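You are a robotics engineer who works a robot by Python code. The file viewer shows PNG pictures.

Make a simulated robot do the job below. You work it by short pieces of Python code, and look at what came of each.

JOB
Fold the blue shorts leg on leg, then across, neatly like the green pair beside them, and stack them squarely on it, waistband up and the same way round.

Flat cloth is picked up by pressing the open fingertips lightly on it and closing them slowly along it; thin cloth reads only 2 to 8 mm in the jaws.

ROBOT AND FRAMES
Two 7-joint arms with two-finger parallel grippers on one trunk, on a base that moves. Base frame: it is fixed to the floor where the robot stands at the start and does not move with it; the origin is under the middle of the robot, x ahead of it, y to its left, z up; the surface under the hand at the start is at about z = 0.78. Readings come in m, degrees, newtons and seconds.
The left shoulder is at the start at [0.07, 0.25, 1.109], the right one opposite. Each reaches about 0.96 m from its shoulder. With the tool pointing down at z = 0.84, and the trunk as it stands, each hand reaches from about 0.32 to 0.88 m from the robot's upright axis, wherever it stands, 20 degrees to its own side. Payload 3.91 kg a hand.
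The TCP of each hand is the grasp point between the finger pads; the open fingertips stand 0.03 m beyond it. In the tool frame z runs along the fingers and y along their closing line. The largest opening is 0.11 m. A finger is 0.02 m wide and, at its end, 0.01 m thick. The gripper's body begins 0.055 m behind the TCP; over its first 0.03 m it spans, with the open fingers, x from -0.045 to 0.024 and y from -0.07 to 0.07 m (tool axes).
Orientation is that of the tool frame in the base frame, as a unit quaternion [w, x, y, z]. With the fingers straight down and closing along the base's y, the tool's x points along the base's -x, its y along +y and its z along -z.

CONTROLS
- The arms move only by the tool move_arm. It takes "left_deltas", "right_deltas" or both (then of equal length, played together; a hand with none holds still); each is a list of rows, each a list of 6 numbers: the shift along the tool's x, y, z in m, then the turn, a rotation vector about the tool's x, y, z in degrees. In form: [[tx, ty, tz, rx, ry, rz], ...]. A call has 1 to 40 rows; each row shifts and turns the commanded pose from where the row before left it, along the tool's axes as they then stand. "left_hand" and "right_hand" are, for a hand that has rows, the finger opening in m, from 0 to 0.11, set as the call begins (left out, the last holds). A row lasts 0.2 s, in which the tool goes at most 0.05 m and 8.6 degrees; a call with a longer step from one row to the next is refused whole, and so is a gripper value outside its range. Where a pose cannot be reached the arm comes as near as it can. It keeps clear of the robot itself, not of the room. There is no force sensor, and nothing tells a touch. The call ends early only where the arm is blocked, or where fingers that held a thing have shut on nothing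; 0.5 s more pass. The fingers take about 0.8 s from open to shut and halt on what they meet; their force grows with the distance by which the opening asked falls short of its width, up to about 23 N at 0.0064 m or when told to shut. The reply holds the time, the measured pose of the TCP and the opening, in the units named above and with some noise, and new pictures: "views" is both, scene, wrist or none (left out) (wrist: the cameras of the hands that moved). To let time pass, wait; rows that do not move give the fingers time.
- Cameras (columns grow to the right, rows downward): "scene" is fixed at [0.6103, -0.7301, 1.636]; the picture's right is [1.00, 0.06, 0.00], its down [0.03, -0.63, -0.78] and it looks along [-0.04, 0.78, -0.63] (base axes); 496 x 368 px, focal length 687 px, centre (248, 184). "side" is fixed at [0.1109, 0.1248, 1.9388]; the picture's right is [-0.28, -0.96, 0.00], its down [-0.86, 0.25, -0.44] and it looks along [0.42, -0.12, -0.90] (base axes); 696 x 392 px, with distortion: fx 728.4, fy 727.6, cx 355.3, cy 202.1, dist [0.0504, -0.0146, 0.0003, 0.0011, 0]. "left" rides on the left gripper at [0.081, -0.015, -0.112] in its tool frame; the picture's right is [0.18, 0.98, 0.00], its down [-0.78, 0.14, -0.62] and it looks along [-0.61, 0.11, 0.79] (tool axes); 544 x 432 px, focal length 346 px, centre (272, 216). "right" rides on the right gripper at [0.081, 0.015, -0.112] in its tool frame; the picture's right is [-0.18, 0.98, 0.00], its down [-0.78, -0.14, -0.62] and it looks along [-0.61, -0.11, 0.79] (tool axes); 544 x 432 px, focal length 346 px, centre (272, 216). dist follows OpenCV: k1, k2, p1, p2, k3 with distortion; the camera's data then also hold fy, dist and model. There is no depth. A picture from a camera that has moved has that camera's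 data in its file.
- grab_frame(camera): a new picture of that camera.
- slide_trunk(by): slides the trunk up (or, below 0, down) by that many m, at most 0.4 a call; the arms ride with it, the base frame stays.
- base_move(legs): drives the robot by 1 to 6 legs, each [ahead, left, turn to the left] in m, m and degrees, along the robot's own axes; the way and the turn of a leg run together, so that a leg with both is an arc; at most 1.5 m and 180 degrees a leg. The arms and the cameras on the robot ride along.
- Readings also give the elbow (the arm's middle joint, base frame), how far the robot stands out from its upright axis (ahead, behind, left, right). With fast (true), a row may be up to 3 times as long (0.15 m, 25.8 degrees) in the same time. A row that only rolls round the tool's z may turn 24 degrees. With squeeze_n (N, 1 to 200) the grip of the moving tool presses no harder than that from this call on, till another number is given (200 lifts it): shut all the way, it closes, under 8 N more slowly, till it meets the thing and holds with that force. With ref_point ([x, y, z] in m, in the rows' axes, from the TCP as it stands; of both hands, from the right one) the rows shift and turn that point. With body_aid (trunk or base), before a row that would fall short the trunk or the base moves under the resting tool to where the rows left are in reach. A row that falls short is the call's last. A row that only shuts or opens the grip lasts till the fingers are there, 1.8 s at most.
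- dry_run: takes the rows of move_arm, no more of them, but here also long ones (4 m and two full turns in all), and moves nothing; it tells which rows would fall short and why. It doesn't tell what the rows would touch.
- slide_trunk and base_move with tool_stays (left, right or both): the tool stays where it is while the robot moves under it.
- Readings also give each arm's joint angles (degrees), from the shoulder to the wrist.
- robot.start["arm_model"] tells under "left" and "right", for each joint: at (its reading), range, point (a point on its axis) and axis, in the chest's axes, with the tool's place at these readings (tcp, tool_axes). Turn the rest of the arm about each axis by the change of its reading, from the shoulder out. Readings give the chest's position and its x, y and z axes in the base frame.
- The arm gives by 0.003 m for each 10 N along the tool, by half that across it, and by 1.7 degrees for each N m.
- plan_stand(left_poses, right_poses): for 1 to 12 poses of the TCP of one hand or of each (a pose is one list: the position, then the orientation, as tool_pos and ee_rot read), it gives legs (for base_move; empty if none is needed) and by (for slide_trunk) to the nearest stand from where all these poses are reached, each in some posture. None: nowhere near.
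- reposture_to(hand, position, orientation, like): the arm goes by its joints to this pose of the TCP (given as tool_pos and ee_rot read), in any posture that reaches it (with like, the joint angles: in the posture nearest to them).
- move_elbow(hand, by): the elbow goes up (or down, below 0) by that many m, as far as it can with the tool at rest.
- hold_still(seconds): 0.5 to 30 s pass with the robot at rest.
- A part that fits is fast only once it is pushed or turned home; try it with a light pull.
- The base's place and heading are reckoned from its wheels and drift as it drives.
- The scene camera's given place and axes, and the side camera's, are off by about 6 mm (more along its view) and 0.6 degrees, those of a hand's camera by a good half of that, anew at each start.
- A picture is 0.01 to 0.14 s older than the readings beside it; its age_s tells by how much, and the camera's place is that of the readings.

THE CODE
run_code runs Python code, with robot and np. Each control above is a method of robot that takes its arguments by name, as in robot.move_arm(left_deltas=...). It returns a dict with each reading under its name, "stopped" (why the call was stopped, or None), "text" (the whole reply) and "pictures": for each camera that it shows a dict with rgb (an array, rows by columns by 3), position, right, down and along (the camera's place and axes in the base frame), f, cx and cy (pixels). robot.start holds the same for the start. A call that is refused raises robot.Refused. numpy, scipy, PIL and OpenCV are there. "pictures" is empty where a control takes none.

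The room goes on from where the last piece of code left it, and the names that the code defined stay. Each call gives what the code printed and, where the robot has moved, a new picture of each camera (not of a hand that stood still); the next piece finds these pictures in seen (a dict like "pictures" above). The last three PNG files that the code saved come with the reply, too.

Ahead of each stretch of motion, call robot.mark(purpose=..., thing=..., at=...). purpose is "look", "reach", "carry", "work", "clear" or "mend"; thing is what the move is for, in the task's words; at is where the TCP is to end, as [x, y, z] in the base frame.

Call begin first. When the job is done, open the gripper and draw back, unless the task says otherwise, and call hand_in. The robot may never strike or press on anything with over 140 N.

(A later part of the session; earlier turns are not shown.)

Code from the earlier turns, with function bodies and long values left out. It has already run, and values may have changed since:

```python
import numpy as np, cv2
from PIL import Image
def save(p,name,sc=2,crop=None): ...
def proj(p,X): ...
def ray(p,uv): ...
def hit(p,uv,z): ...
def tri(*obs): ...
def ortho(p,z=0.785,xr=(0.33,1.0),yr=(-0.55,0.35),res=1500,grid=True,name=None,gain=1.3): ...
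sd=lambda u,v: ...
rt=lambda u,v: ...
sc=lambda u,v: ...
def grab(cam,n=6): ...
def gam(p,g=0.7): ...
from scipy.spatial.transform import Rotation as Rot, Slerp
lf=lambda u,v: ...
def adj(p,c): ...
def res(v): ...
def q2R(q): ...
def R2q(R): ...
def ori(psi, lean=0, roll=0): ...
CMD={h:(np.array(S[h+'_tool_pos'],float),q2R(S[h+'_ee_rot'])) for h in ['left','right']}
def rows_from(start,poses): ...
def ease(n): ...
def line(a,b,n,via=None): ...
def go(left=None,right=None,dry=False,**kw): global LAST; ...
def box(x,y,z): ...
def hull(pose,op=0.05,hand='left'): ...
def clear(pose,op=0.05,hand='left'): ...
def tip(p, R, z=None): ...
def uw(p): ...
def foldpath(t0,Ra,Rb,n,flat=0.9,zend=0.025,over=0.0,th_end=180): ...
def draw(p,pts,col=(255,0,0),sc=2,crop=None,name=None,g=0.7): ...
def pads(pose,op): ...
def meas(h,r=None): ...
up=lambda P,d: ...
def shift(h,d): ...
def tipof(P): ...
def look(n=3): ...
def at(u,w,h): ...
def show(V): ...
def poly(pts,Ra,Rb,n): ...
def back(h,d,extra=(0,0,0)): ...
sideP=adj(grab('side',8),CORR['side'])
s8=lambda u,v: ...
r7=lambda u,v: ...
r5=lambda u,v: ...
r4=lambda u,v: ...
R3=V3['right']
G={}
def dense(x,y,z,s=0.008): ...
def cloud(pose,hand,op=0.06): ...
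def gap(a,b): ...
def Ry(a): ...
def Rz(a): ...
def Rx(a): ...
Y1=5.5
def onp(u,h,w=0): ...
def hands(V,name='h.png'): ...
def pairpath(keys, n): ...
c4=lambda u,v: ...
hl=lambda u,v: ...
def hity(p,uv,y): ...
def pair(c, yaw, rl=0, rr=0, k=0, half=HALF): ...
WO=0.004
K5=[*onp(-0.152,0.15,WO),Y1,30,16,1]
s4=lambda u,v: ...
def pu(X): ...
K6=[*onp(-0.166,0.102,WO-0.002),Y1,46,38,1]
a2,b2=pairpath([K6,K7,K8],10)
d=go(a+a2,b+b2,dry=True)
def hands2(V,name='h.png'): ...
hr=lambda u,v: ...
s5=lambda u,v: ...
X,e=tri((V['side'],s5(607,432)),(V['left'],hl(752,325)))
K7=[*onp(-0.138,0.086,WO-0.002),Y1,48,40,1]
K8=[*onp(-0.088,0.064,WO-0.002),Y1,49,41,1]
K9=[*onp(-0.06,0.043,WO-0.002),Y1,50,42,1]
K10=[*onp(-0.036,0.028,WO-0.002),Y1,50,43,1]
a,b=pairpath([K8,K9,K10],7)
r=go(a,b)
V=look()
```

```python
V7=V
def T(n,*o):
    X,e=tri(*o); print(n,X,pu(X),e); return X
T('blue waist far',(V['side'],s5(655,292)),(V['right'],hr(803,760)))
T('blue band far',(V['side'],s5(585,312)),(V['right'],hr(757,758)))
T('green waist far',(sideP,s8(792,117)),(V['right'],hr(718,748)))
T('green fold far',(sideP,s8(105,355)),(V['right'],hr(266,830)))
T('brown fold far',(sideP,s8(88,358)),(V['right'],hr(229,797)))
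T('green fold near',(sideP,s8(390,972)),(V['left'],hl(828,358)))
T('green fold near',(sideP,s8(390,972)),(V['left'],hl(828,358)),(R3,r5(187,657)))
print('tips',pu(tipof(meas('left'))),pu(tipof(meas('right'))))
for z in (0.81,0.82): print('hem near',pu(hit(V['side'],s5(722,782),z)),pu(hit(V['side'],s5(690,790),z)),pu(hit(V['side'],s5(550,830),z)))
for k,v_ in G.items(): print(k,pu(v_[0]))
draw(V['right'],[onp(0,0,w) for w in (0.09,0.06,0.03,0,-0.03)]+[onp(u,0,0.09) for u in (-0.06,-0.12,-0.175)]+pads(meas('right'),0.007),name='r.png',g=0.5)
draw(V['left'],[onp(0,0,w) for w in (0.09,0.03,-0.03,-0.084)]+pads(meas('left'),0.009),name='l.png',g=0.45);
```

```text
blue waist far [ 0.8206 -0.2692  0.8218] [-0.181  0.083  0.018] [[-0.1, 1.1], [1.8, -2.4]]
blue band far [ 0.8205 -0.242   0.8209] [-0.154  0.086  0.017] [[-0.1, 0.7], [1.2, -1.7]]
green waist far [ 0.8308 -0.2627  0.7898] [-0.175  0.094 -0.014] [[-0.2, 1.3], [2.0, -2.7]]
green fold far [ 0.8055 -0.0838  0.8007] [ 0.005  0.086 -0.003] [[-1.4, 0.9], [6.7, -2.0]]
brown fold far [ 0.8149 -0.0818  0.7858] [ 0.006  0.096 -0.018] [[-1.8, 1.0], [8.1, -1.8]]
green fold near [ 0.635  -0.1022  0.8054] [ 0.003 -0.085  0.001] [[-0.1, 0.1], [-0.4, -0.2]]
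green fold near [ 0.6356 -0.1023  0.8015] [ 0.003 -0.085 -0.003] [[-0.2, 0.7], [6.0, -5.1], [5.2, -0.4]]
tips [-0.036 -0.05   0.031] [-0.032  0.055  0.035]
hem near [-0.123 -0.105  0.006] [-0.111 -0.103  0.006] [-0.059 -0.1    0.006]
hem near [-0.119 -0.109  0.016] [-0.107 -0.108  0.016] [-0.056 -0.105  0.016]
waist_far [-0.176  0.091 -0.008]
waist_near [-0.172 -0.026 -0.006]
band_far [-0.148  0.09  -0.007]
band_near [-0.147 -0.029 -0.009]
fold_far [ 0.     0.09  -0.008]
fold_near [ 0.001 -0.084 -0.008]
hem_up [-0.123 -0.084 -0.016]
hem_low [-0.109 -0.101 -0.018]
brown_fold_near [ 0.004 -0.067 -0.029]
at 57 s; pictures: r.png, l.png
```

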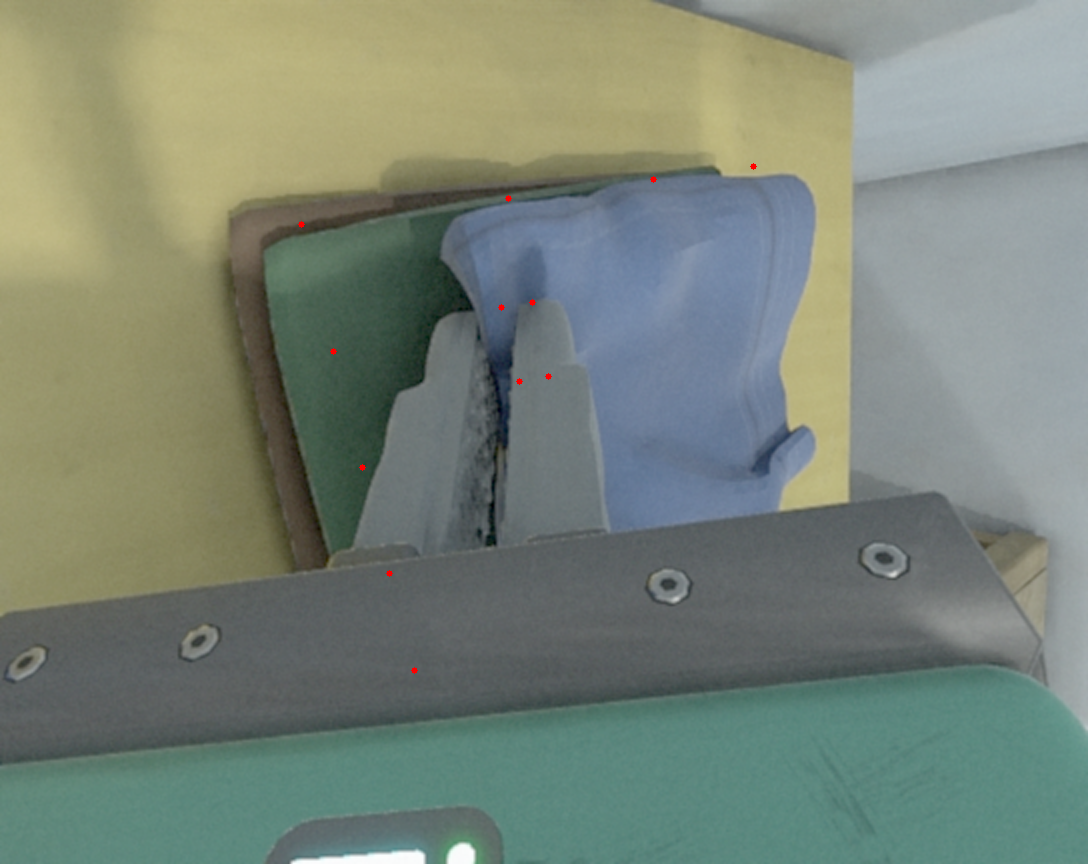

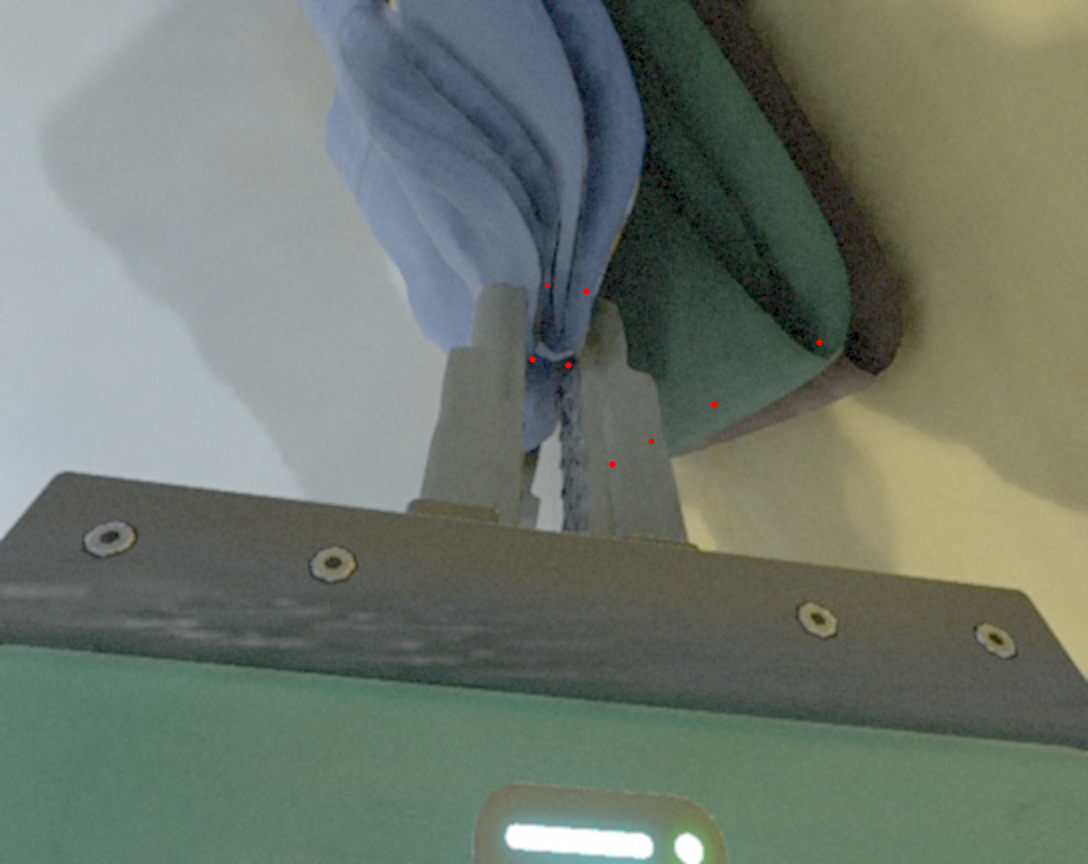

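```python
K11=[*onp(-0.024,0.021,WO+0.001),Y1,52,46,1]
a,b=pairpath([K10,K11],3)
r=go(a,b)
K12=[*onp(-0.012,0.024,WO+0.001),Y1,52,46,1];K13=[*onp(0.015,0.036,WO),Y1,52,46,1];K14=[*onp(0.04,0.07,WO-0.01),Y1,48,40,1]
a,b=pairpath([K11,K12,K13,K14],8)
robot.mark(purpose='clear',thing='blue shorts on the green pair',at=[float(x) for x in a[-1][0]])
r=go([CMD['left']]*2+a,[CMD['right']]*2+b,left_hand=0.032,right_hand=0.032)
V=look(); hands2(V); save(gam(V['side']),'s.png',5,(320,20,540,230)); save(gam(V['scene']),'c.png',5,(240,260,460,368))
```

```text
left pos [0.6543, -0.109, 0.8422] err mm [-0.1  0.6 -0.2] rot err [ 0.13 -0.03  0.1 ] open 0.009
right pos [0.7677, -0.0926, 0.8516] err mm [-0.  -0.4  2.1] rot err [ 0.16 -0.33 -0.18] open 0.0068
left pos [0.6369, -0.0477, 0.893] err mm [-0.5  0.3  0.4] rot err [ 0.16 -0.1   0.06] open 0.032
right pos [0.7503, -0.0329, 0.9022] err mm [-0.6 -0.7  1.3] rot err [-0.24 -0.19 -0.16] open 0.032
at 61 s; pictures: scene, right, left, side, h.png, s.png, c.png
```

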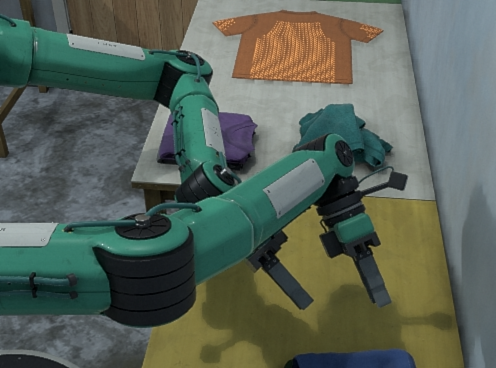

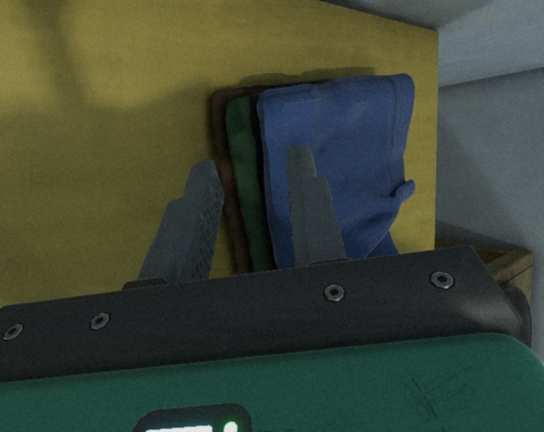

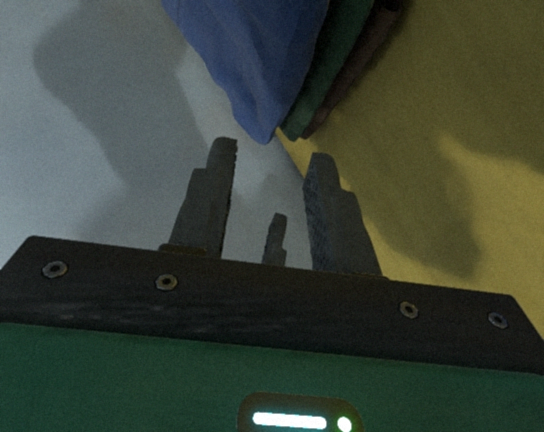

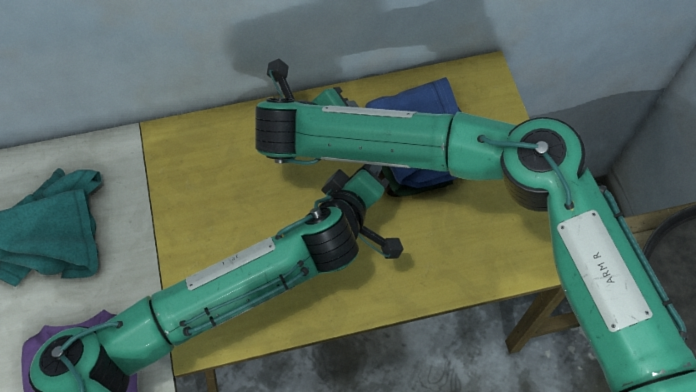

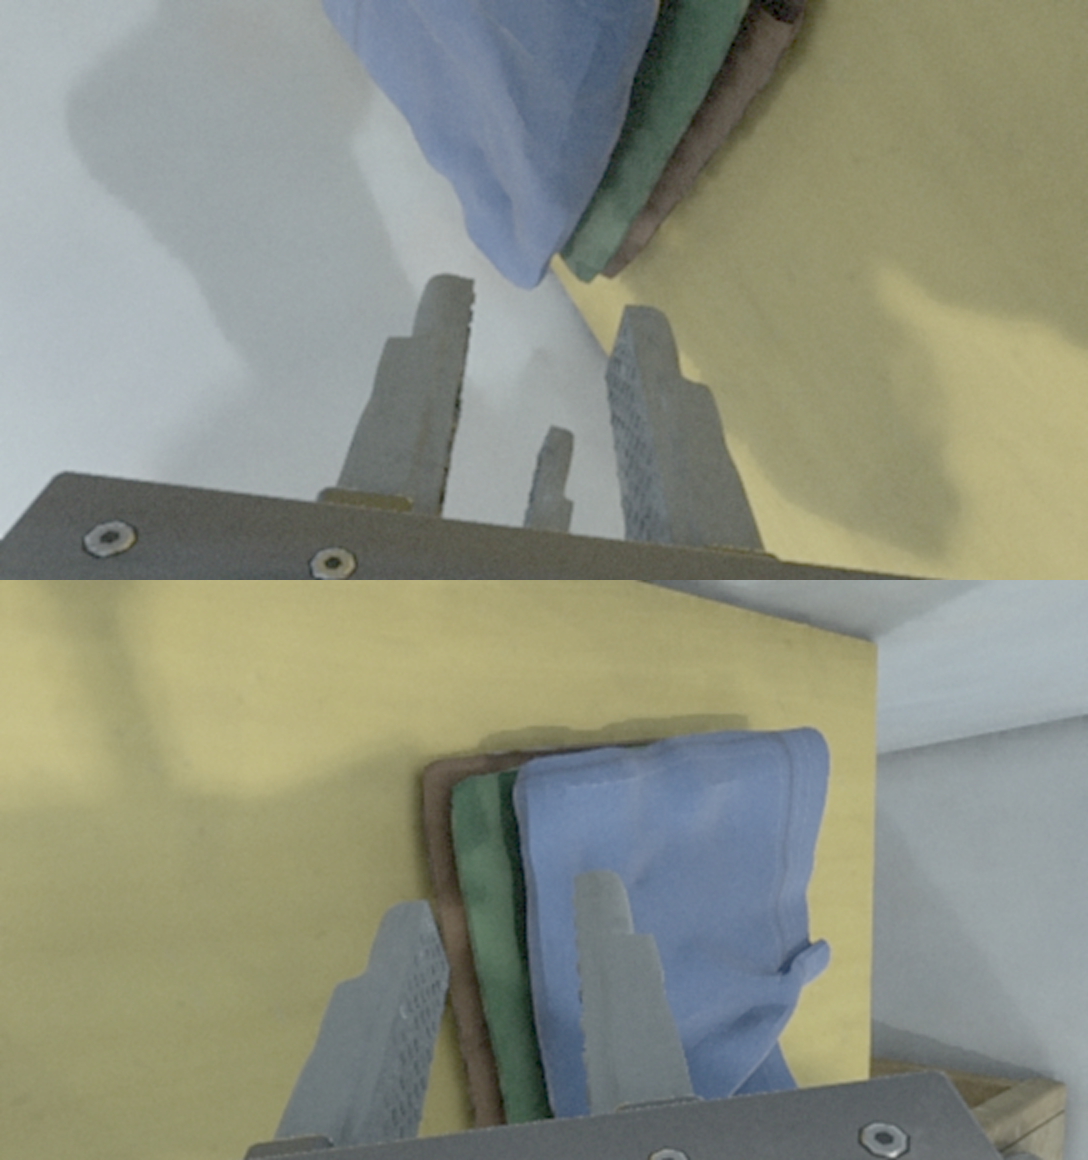

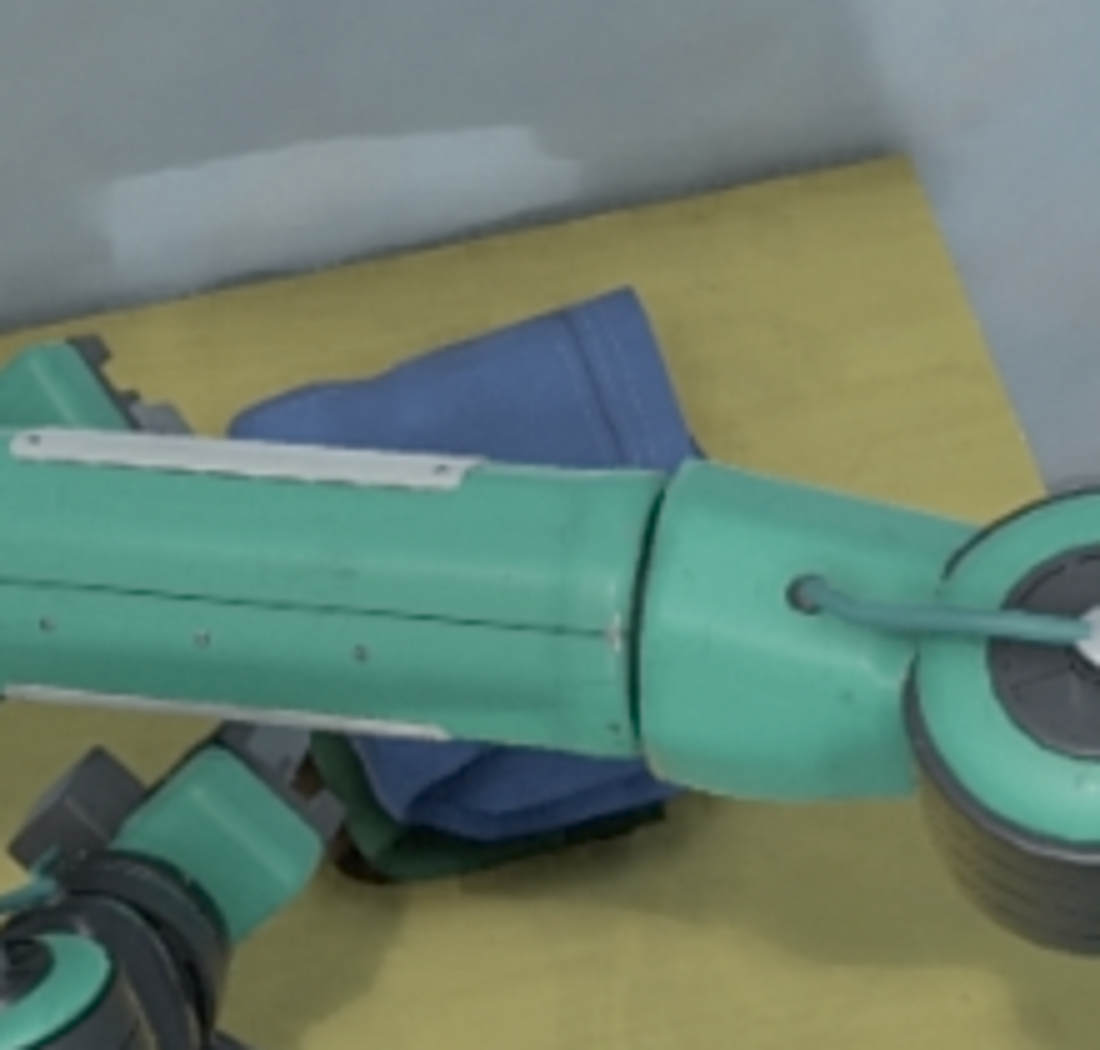

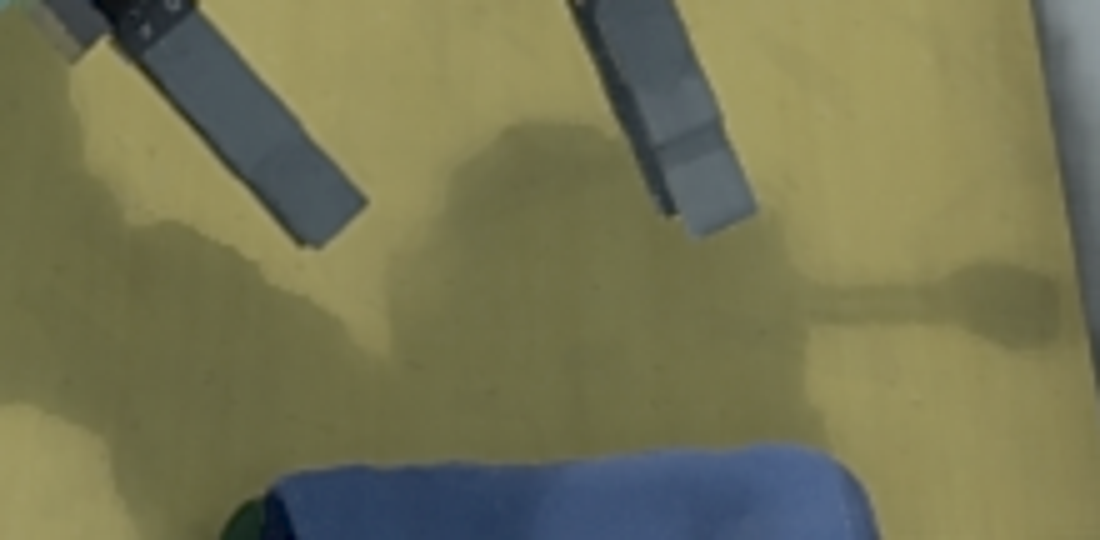

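```python
EL=(np.array([0.46,0.24,1.04]),ori(0,10)); ER=(np.array([0.53,-0.27,1.04]),ori(-8,5))
n=28
a=line(CMD['left'],EL,18,via=[0.56,0.10,0.96]); a=a+[a[-1]]*(n-len(a))
mid=ori(88,10,12); sl=Slerp([0,0.5,1],Rot.concatenate([CMD['right'][1],mid,ER[1]]))
b=[(p,sl(min(t,1))) for (p,_),t in zip(line(CMD['right'],(ER[0],CMD['right'][1]),n,via=[0.69,-0.06,1.04]),0.6*np.arange(1,n+1)/n+0.4*ease(n))]
print(np.linalg.norm(np.array(rows_from(CMD['right'],b))[:,3:],axis=1).max(),min(gap(x,y) for x,y in zip(a,b)),min(min(v[0] for v in clear(y,0.08,'right').values()) for y in b))
d=go(a,b,dry=True); assert 'every row' in d['text']
robot.mark(purpose='clear',thing='stack of shorts',at=[float(x) for x in ER[0]])
r=go(a,b,left_hand=0.11,right_hand=0.11)
V=look(8); V8=V
save(gam(V['side'],0.6),'s.png',8,(345,65,485,205)); save(gam(V['right'],0.55),'r.png',4,(130,60,430,300))
ortho(V['side'],z=0.815,name='o1.png',xr=(0.58,0.88),yr=(-0.33,-0.03),res=3500,gain=1.7);
```

```text
7.6320233486491205 0.013 0.098
every row is in reach
left pos [0.4598, 0.2395, 1.0407] err mm [-0.2 -0.5  0.7] rot err [ 0.01 -0.21 -0.11] open 0.1102
right pos [0.5289, -0.2714, 1.0404] err mm [-1.1 -1.4  0.4] rot err [-0.1  -0.18 -0.09] open 0.1102
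at 68 s; pictures: scene, right, left, side, s.png, r.png, o1.png
```

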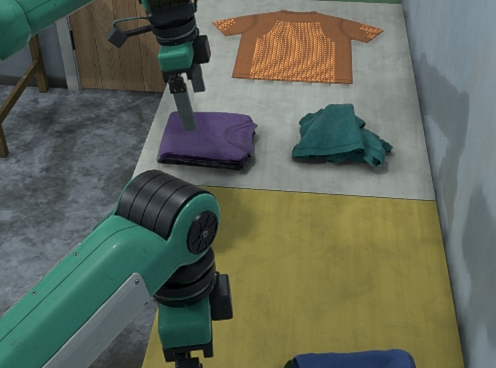

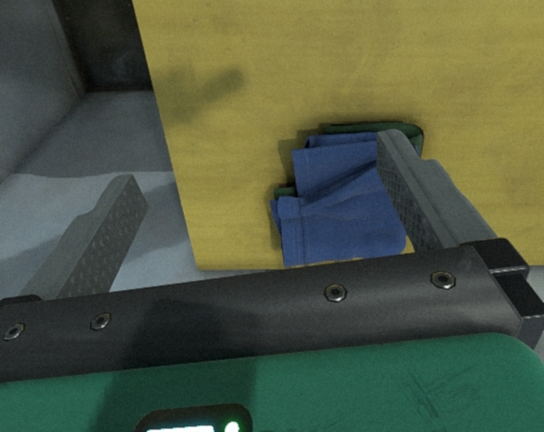

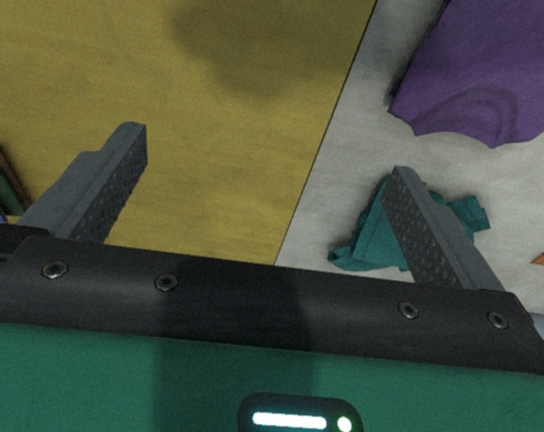

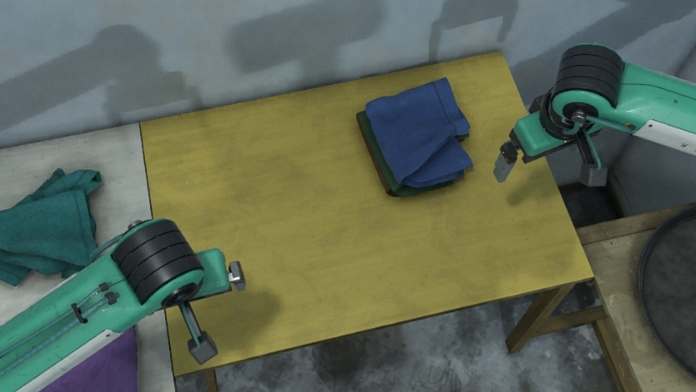

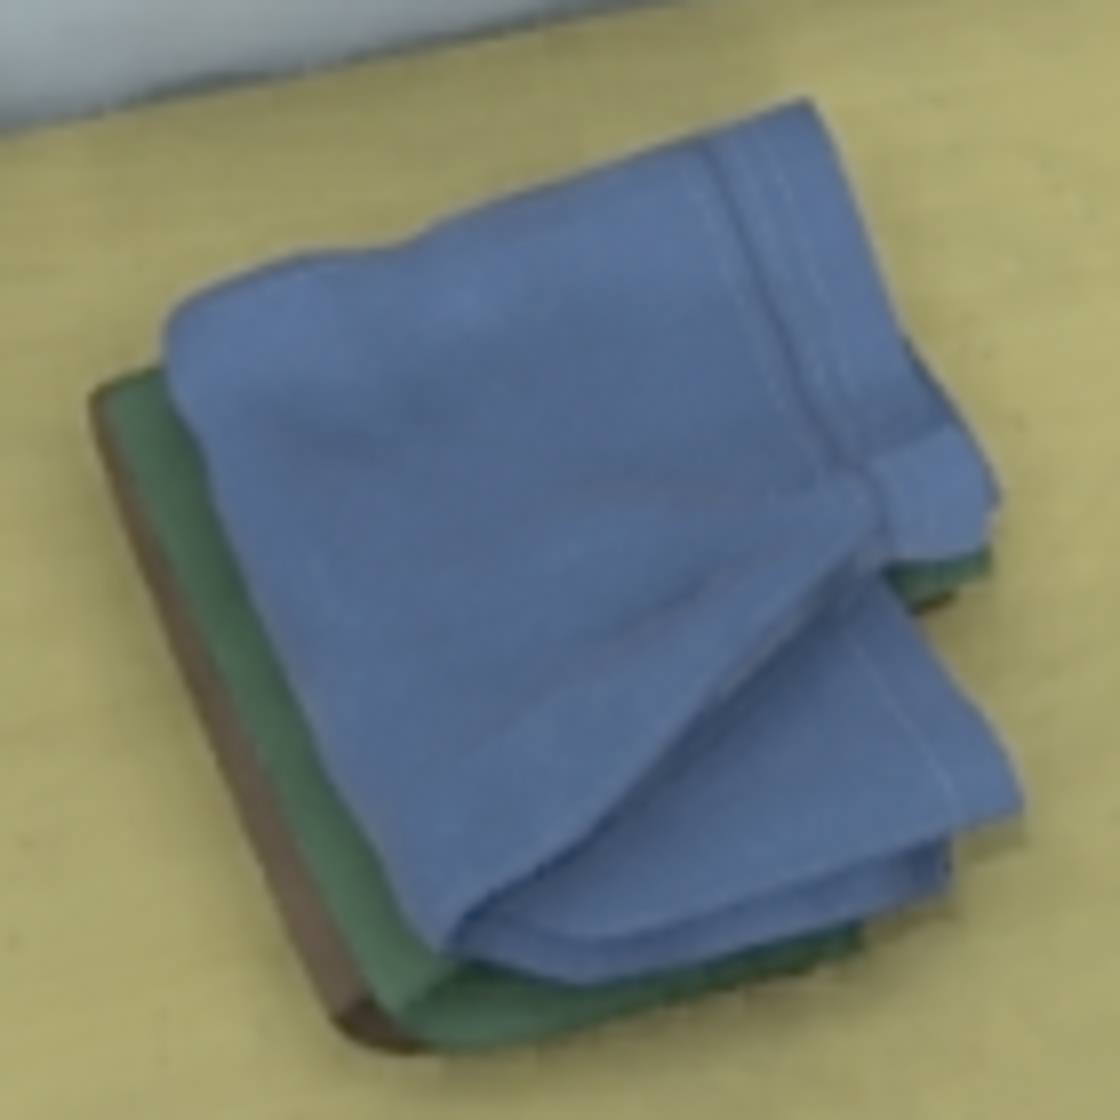

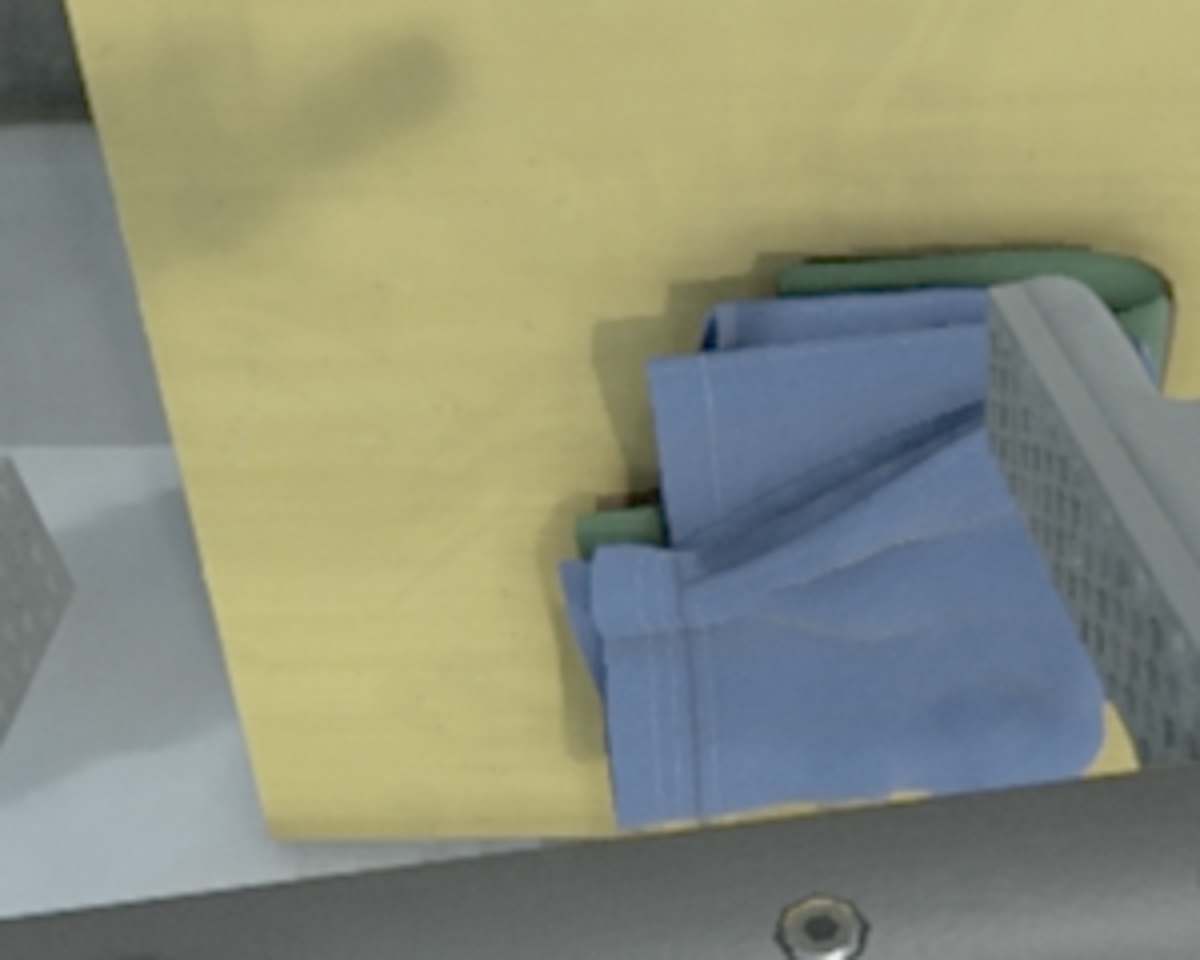

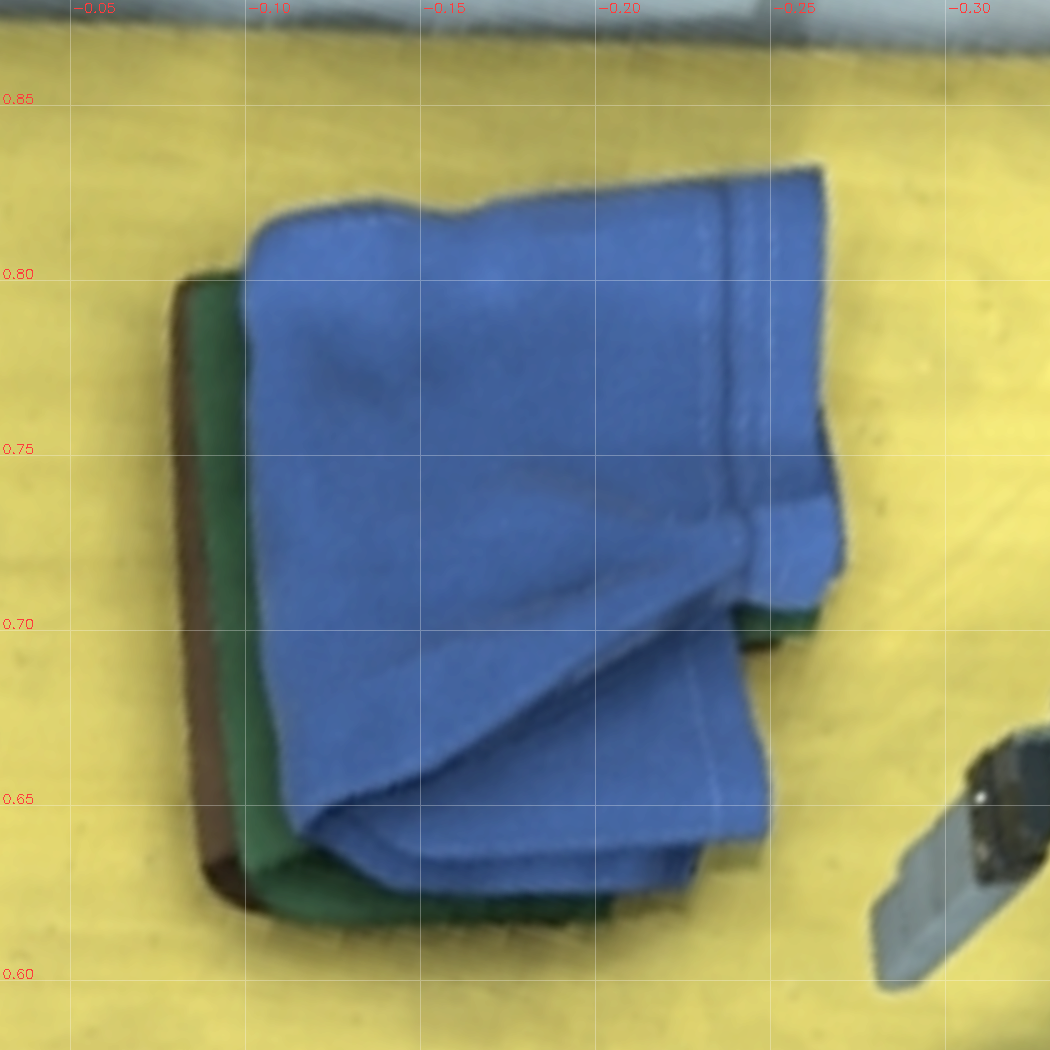

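```python
s8b=lambda u,v:np.array([345+u/8,65+v/8])-0.44
r4b=lambda u,v:np.array([130+u/4,60+v/4])-0.375
T('blue waist far',(V['side'],s8b(808,98)),(V['right'],r4b(620,830)))
T('blue band far',(V['side'],s8b(705,142)),(V['right'],r4b(700,822)))
T('blue waist near (lower)',(V['side'],s8b(1000,505)),(V['right'],r4b(560,562)))
T('curl',(V['side'],s8b(950,425)),(V['right'],r4b(603,638)))
T('curl band',(V['side'],s8b(865,470)),(V['right'],r4b(688,628)))
T('blue hem up',(V['side'],s8b(1024,812)),(V['right'],r4b(648,360)))
T('blue hem low',(V['side'],s8b(945,888)),(V['right'],r4b(715,303)))
T('blue fold far',(V['side'],s8b(175,312)),(V['right'],r4b(1095,765)))
T('green hem low',(V['side'],s8b(868,945)),(V['right'],r4b(778,268)))
T('green waist near',(V['side'],s8b(992,575)),(V['right'],r4b(577,515)))
print('blue fold near',[pu(hit(V['side'],s8b(442,950),z)) for z in (0.815,0.825)])
print('green fold corners now',pu(hit(V['side'],s8b(105,395),0.80)),pu(hit(V['side'],s8b(390,1012),0.80)))
d=np.abs(V['side']['rgb'].astype(int)-sideP['rgb'].astype(int)).sum(2)
both=np.hstack([cv2.resize(gam(p,0.6)[65:205,345:485],None,fx=5,fy=5,interpolation=cv2.INTER_CUBIC) for p in (sideP,V['side'])])
Image.fromarray(both).save('s.png')
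save(gam(V['right'],0.55),'r.png',8,(255,110,425,275))
```

```text
blue waist far [ 0.8191 -0.2575  0.836 ] [-0.169  0.083  0.032] [[0.1, -0.2], [0.2, -0.2]]
blue band far [ 0.8118 -0.23    0.8396] [-0.141  0.078  0.036] [[0.2, -0.3], [0.3, -0.3]]
blue waist near (lower) [ 0.7208 -0.2736  0.806 ] [-0.176 -0.016  0.002] [[0.1, -0.2], [0.2, -0.2]]
curl [ 0.7296 -0.2609  0.8323] [-0.164 -0.006  0.028] [[0.2, -0.3], [0.3, -0.4]]
curl band [ 0.7185 -0.2358  0.8413] [-0.138 -0.015  0.037] [[0.1, -0.3], [0.2, -0.4]]
blue hem up [ 0.637  -0.2464  0.823 ] [-0.141 -0.097  0.019] [[0.0, -0.4], [0.2, -0.6]]
blue hem low [ 0.6297 -0.2276  0.809 ] [-0.121 -0.103  0.005] [[0.0, 0.0], [0.0, 0.0]]
blue fold far [ 0.7979 -0.0993  0.8373] [-0.01   0.077  0.033] [[-0.6, 1.8], [-1.2, 2.2]]
green hem low [ 0.6254 -0.2096  0.7993] [-0.103 -0.105 -0.005] [[0.0, -0.0], [0.0, -0.0]]
green waist near [ 0.7069 -0.2676  0.8001] [-0.168 -0.03  -0.004] [[0.1, -0.2], [0.1, -0.2]]
blue fold near [array([-0.011, -0.08 ,  0.011]), array([-0.008, -0.084,  0.021])]
green fold corners now [ 0.002  0.088 -0.004] [ 0.002 -0.083 -0.004]
at 68 s; pictures: s.png, r.png
```

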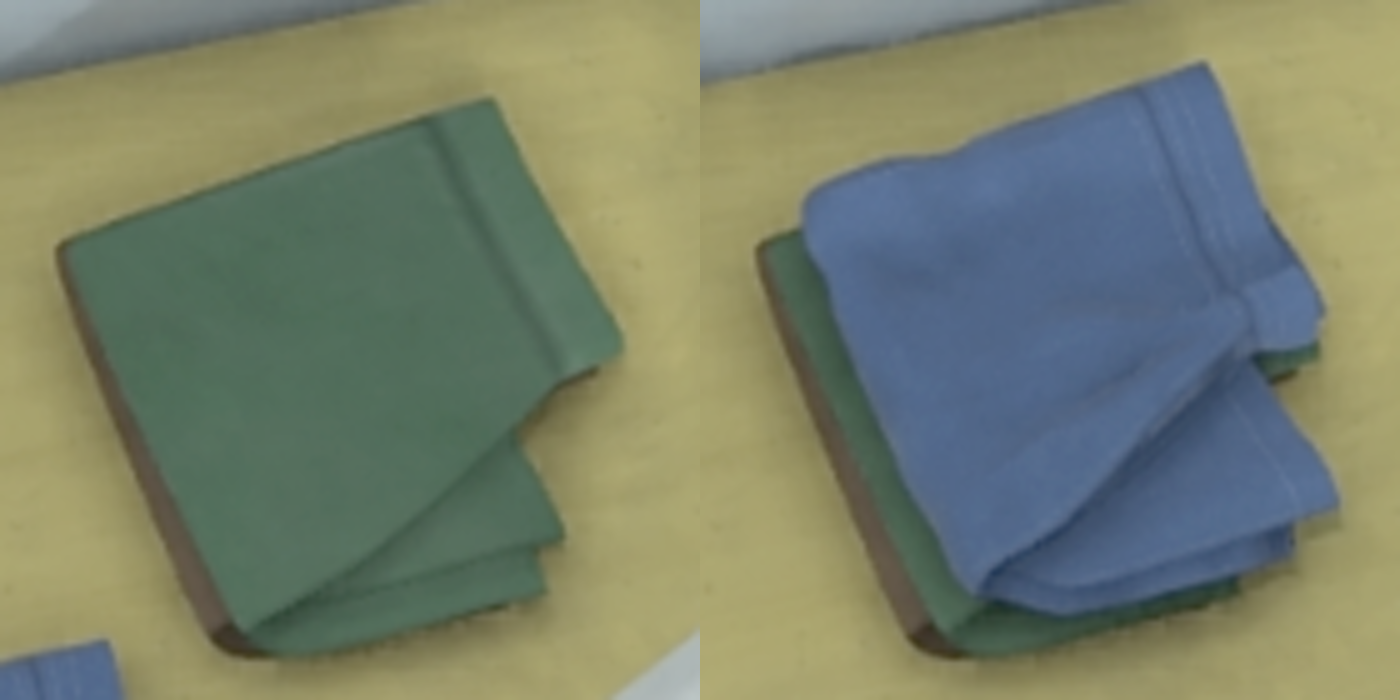

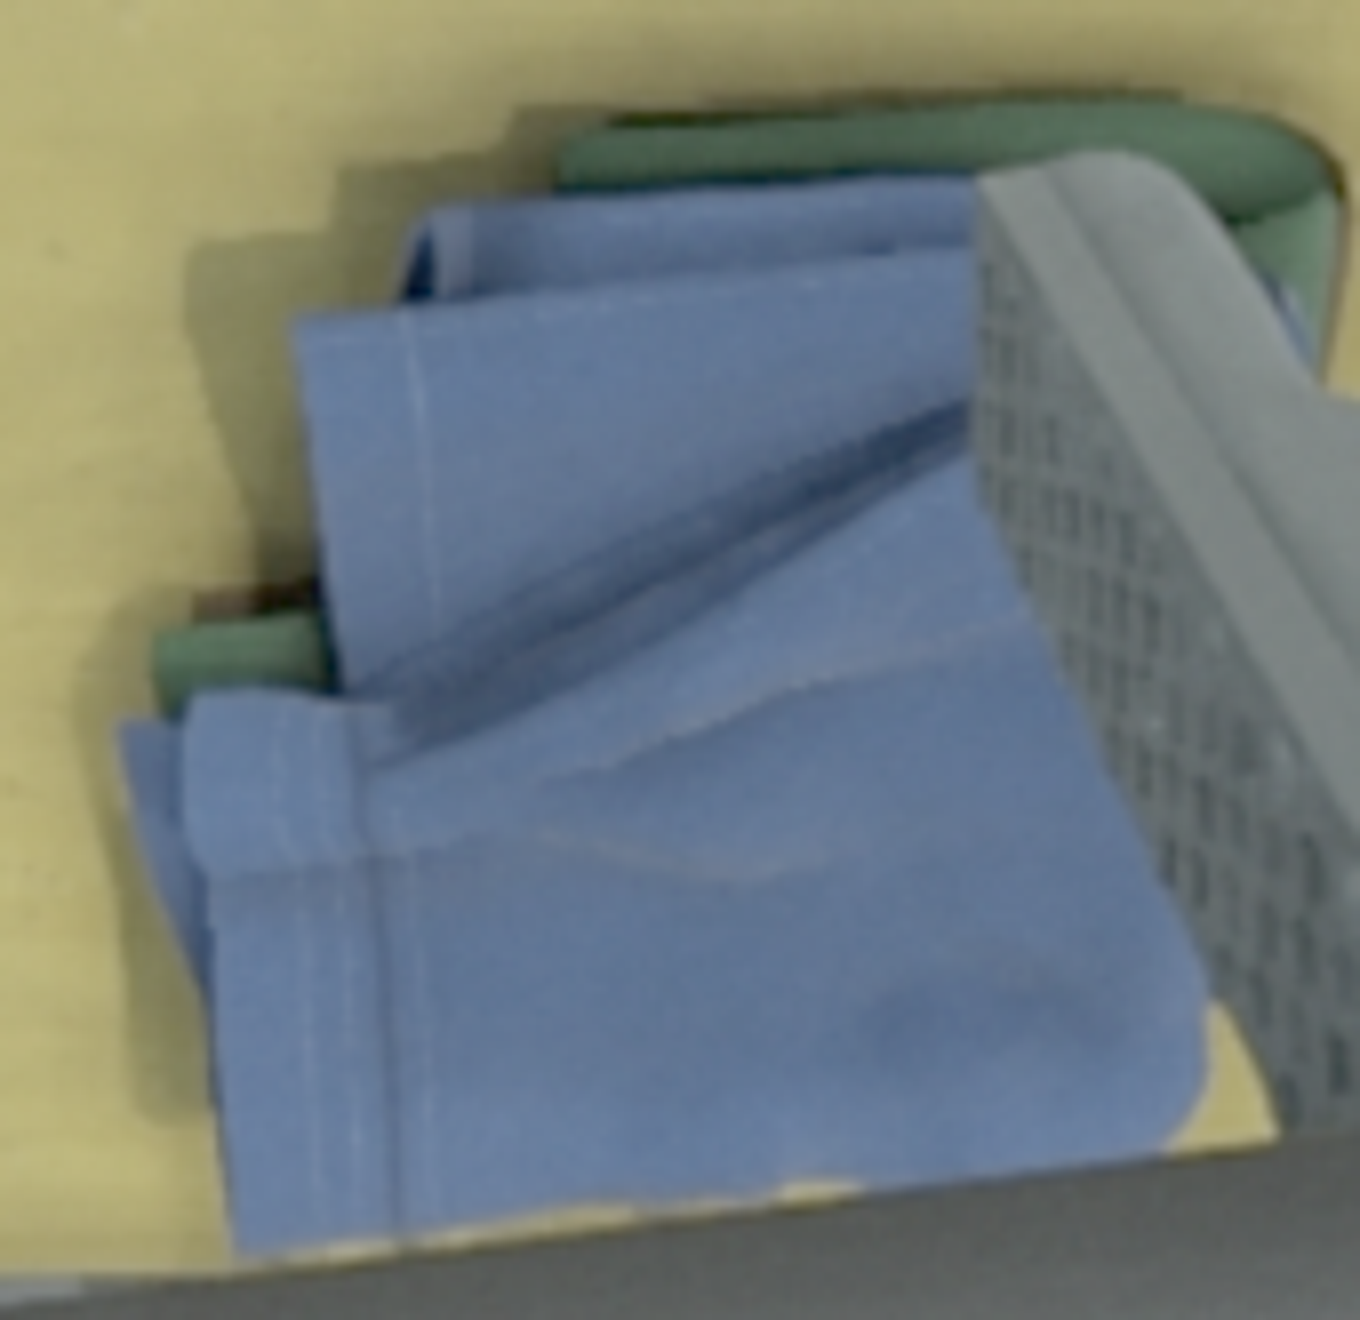

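Request:
hand_in()

```text
Handed in.
```

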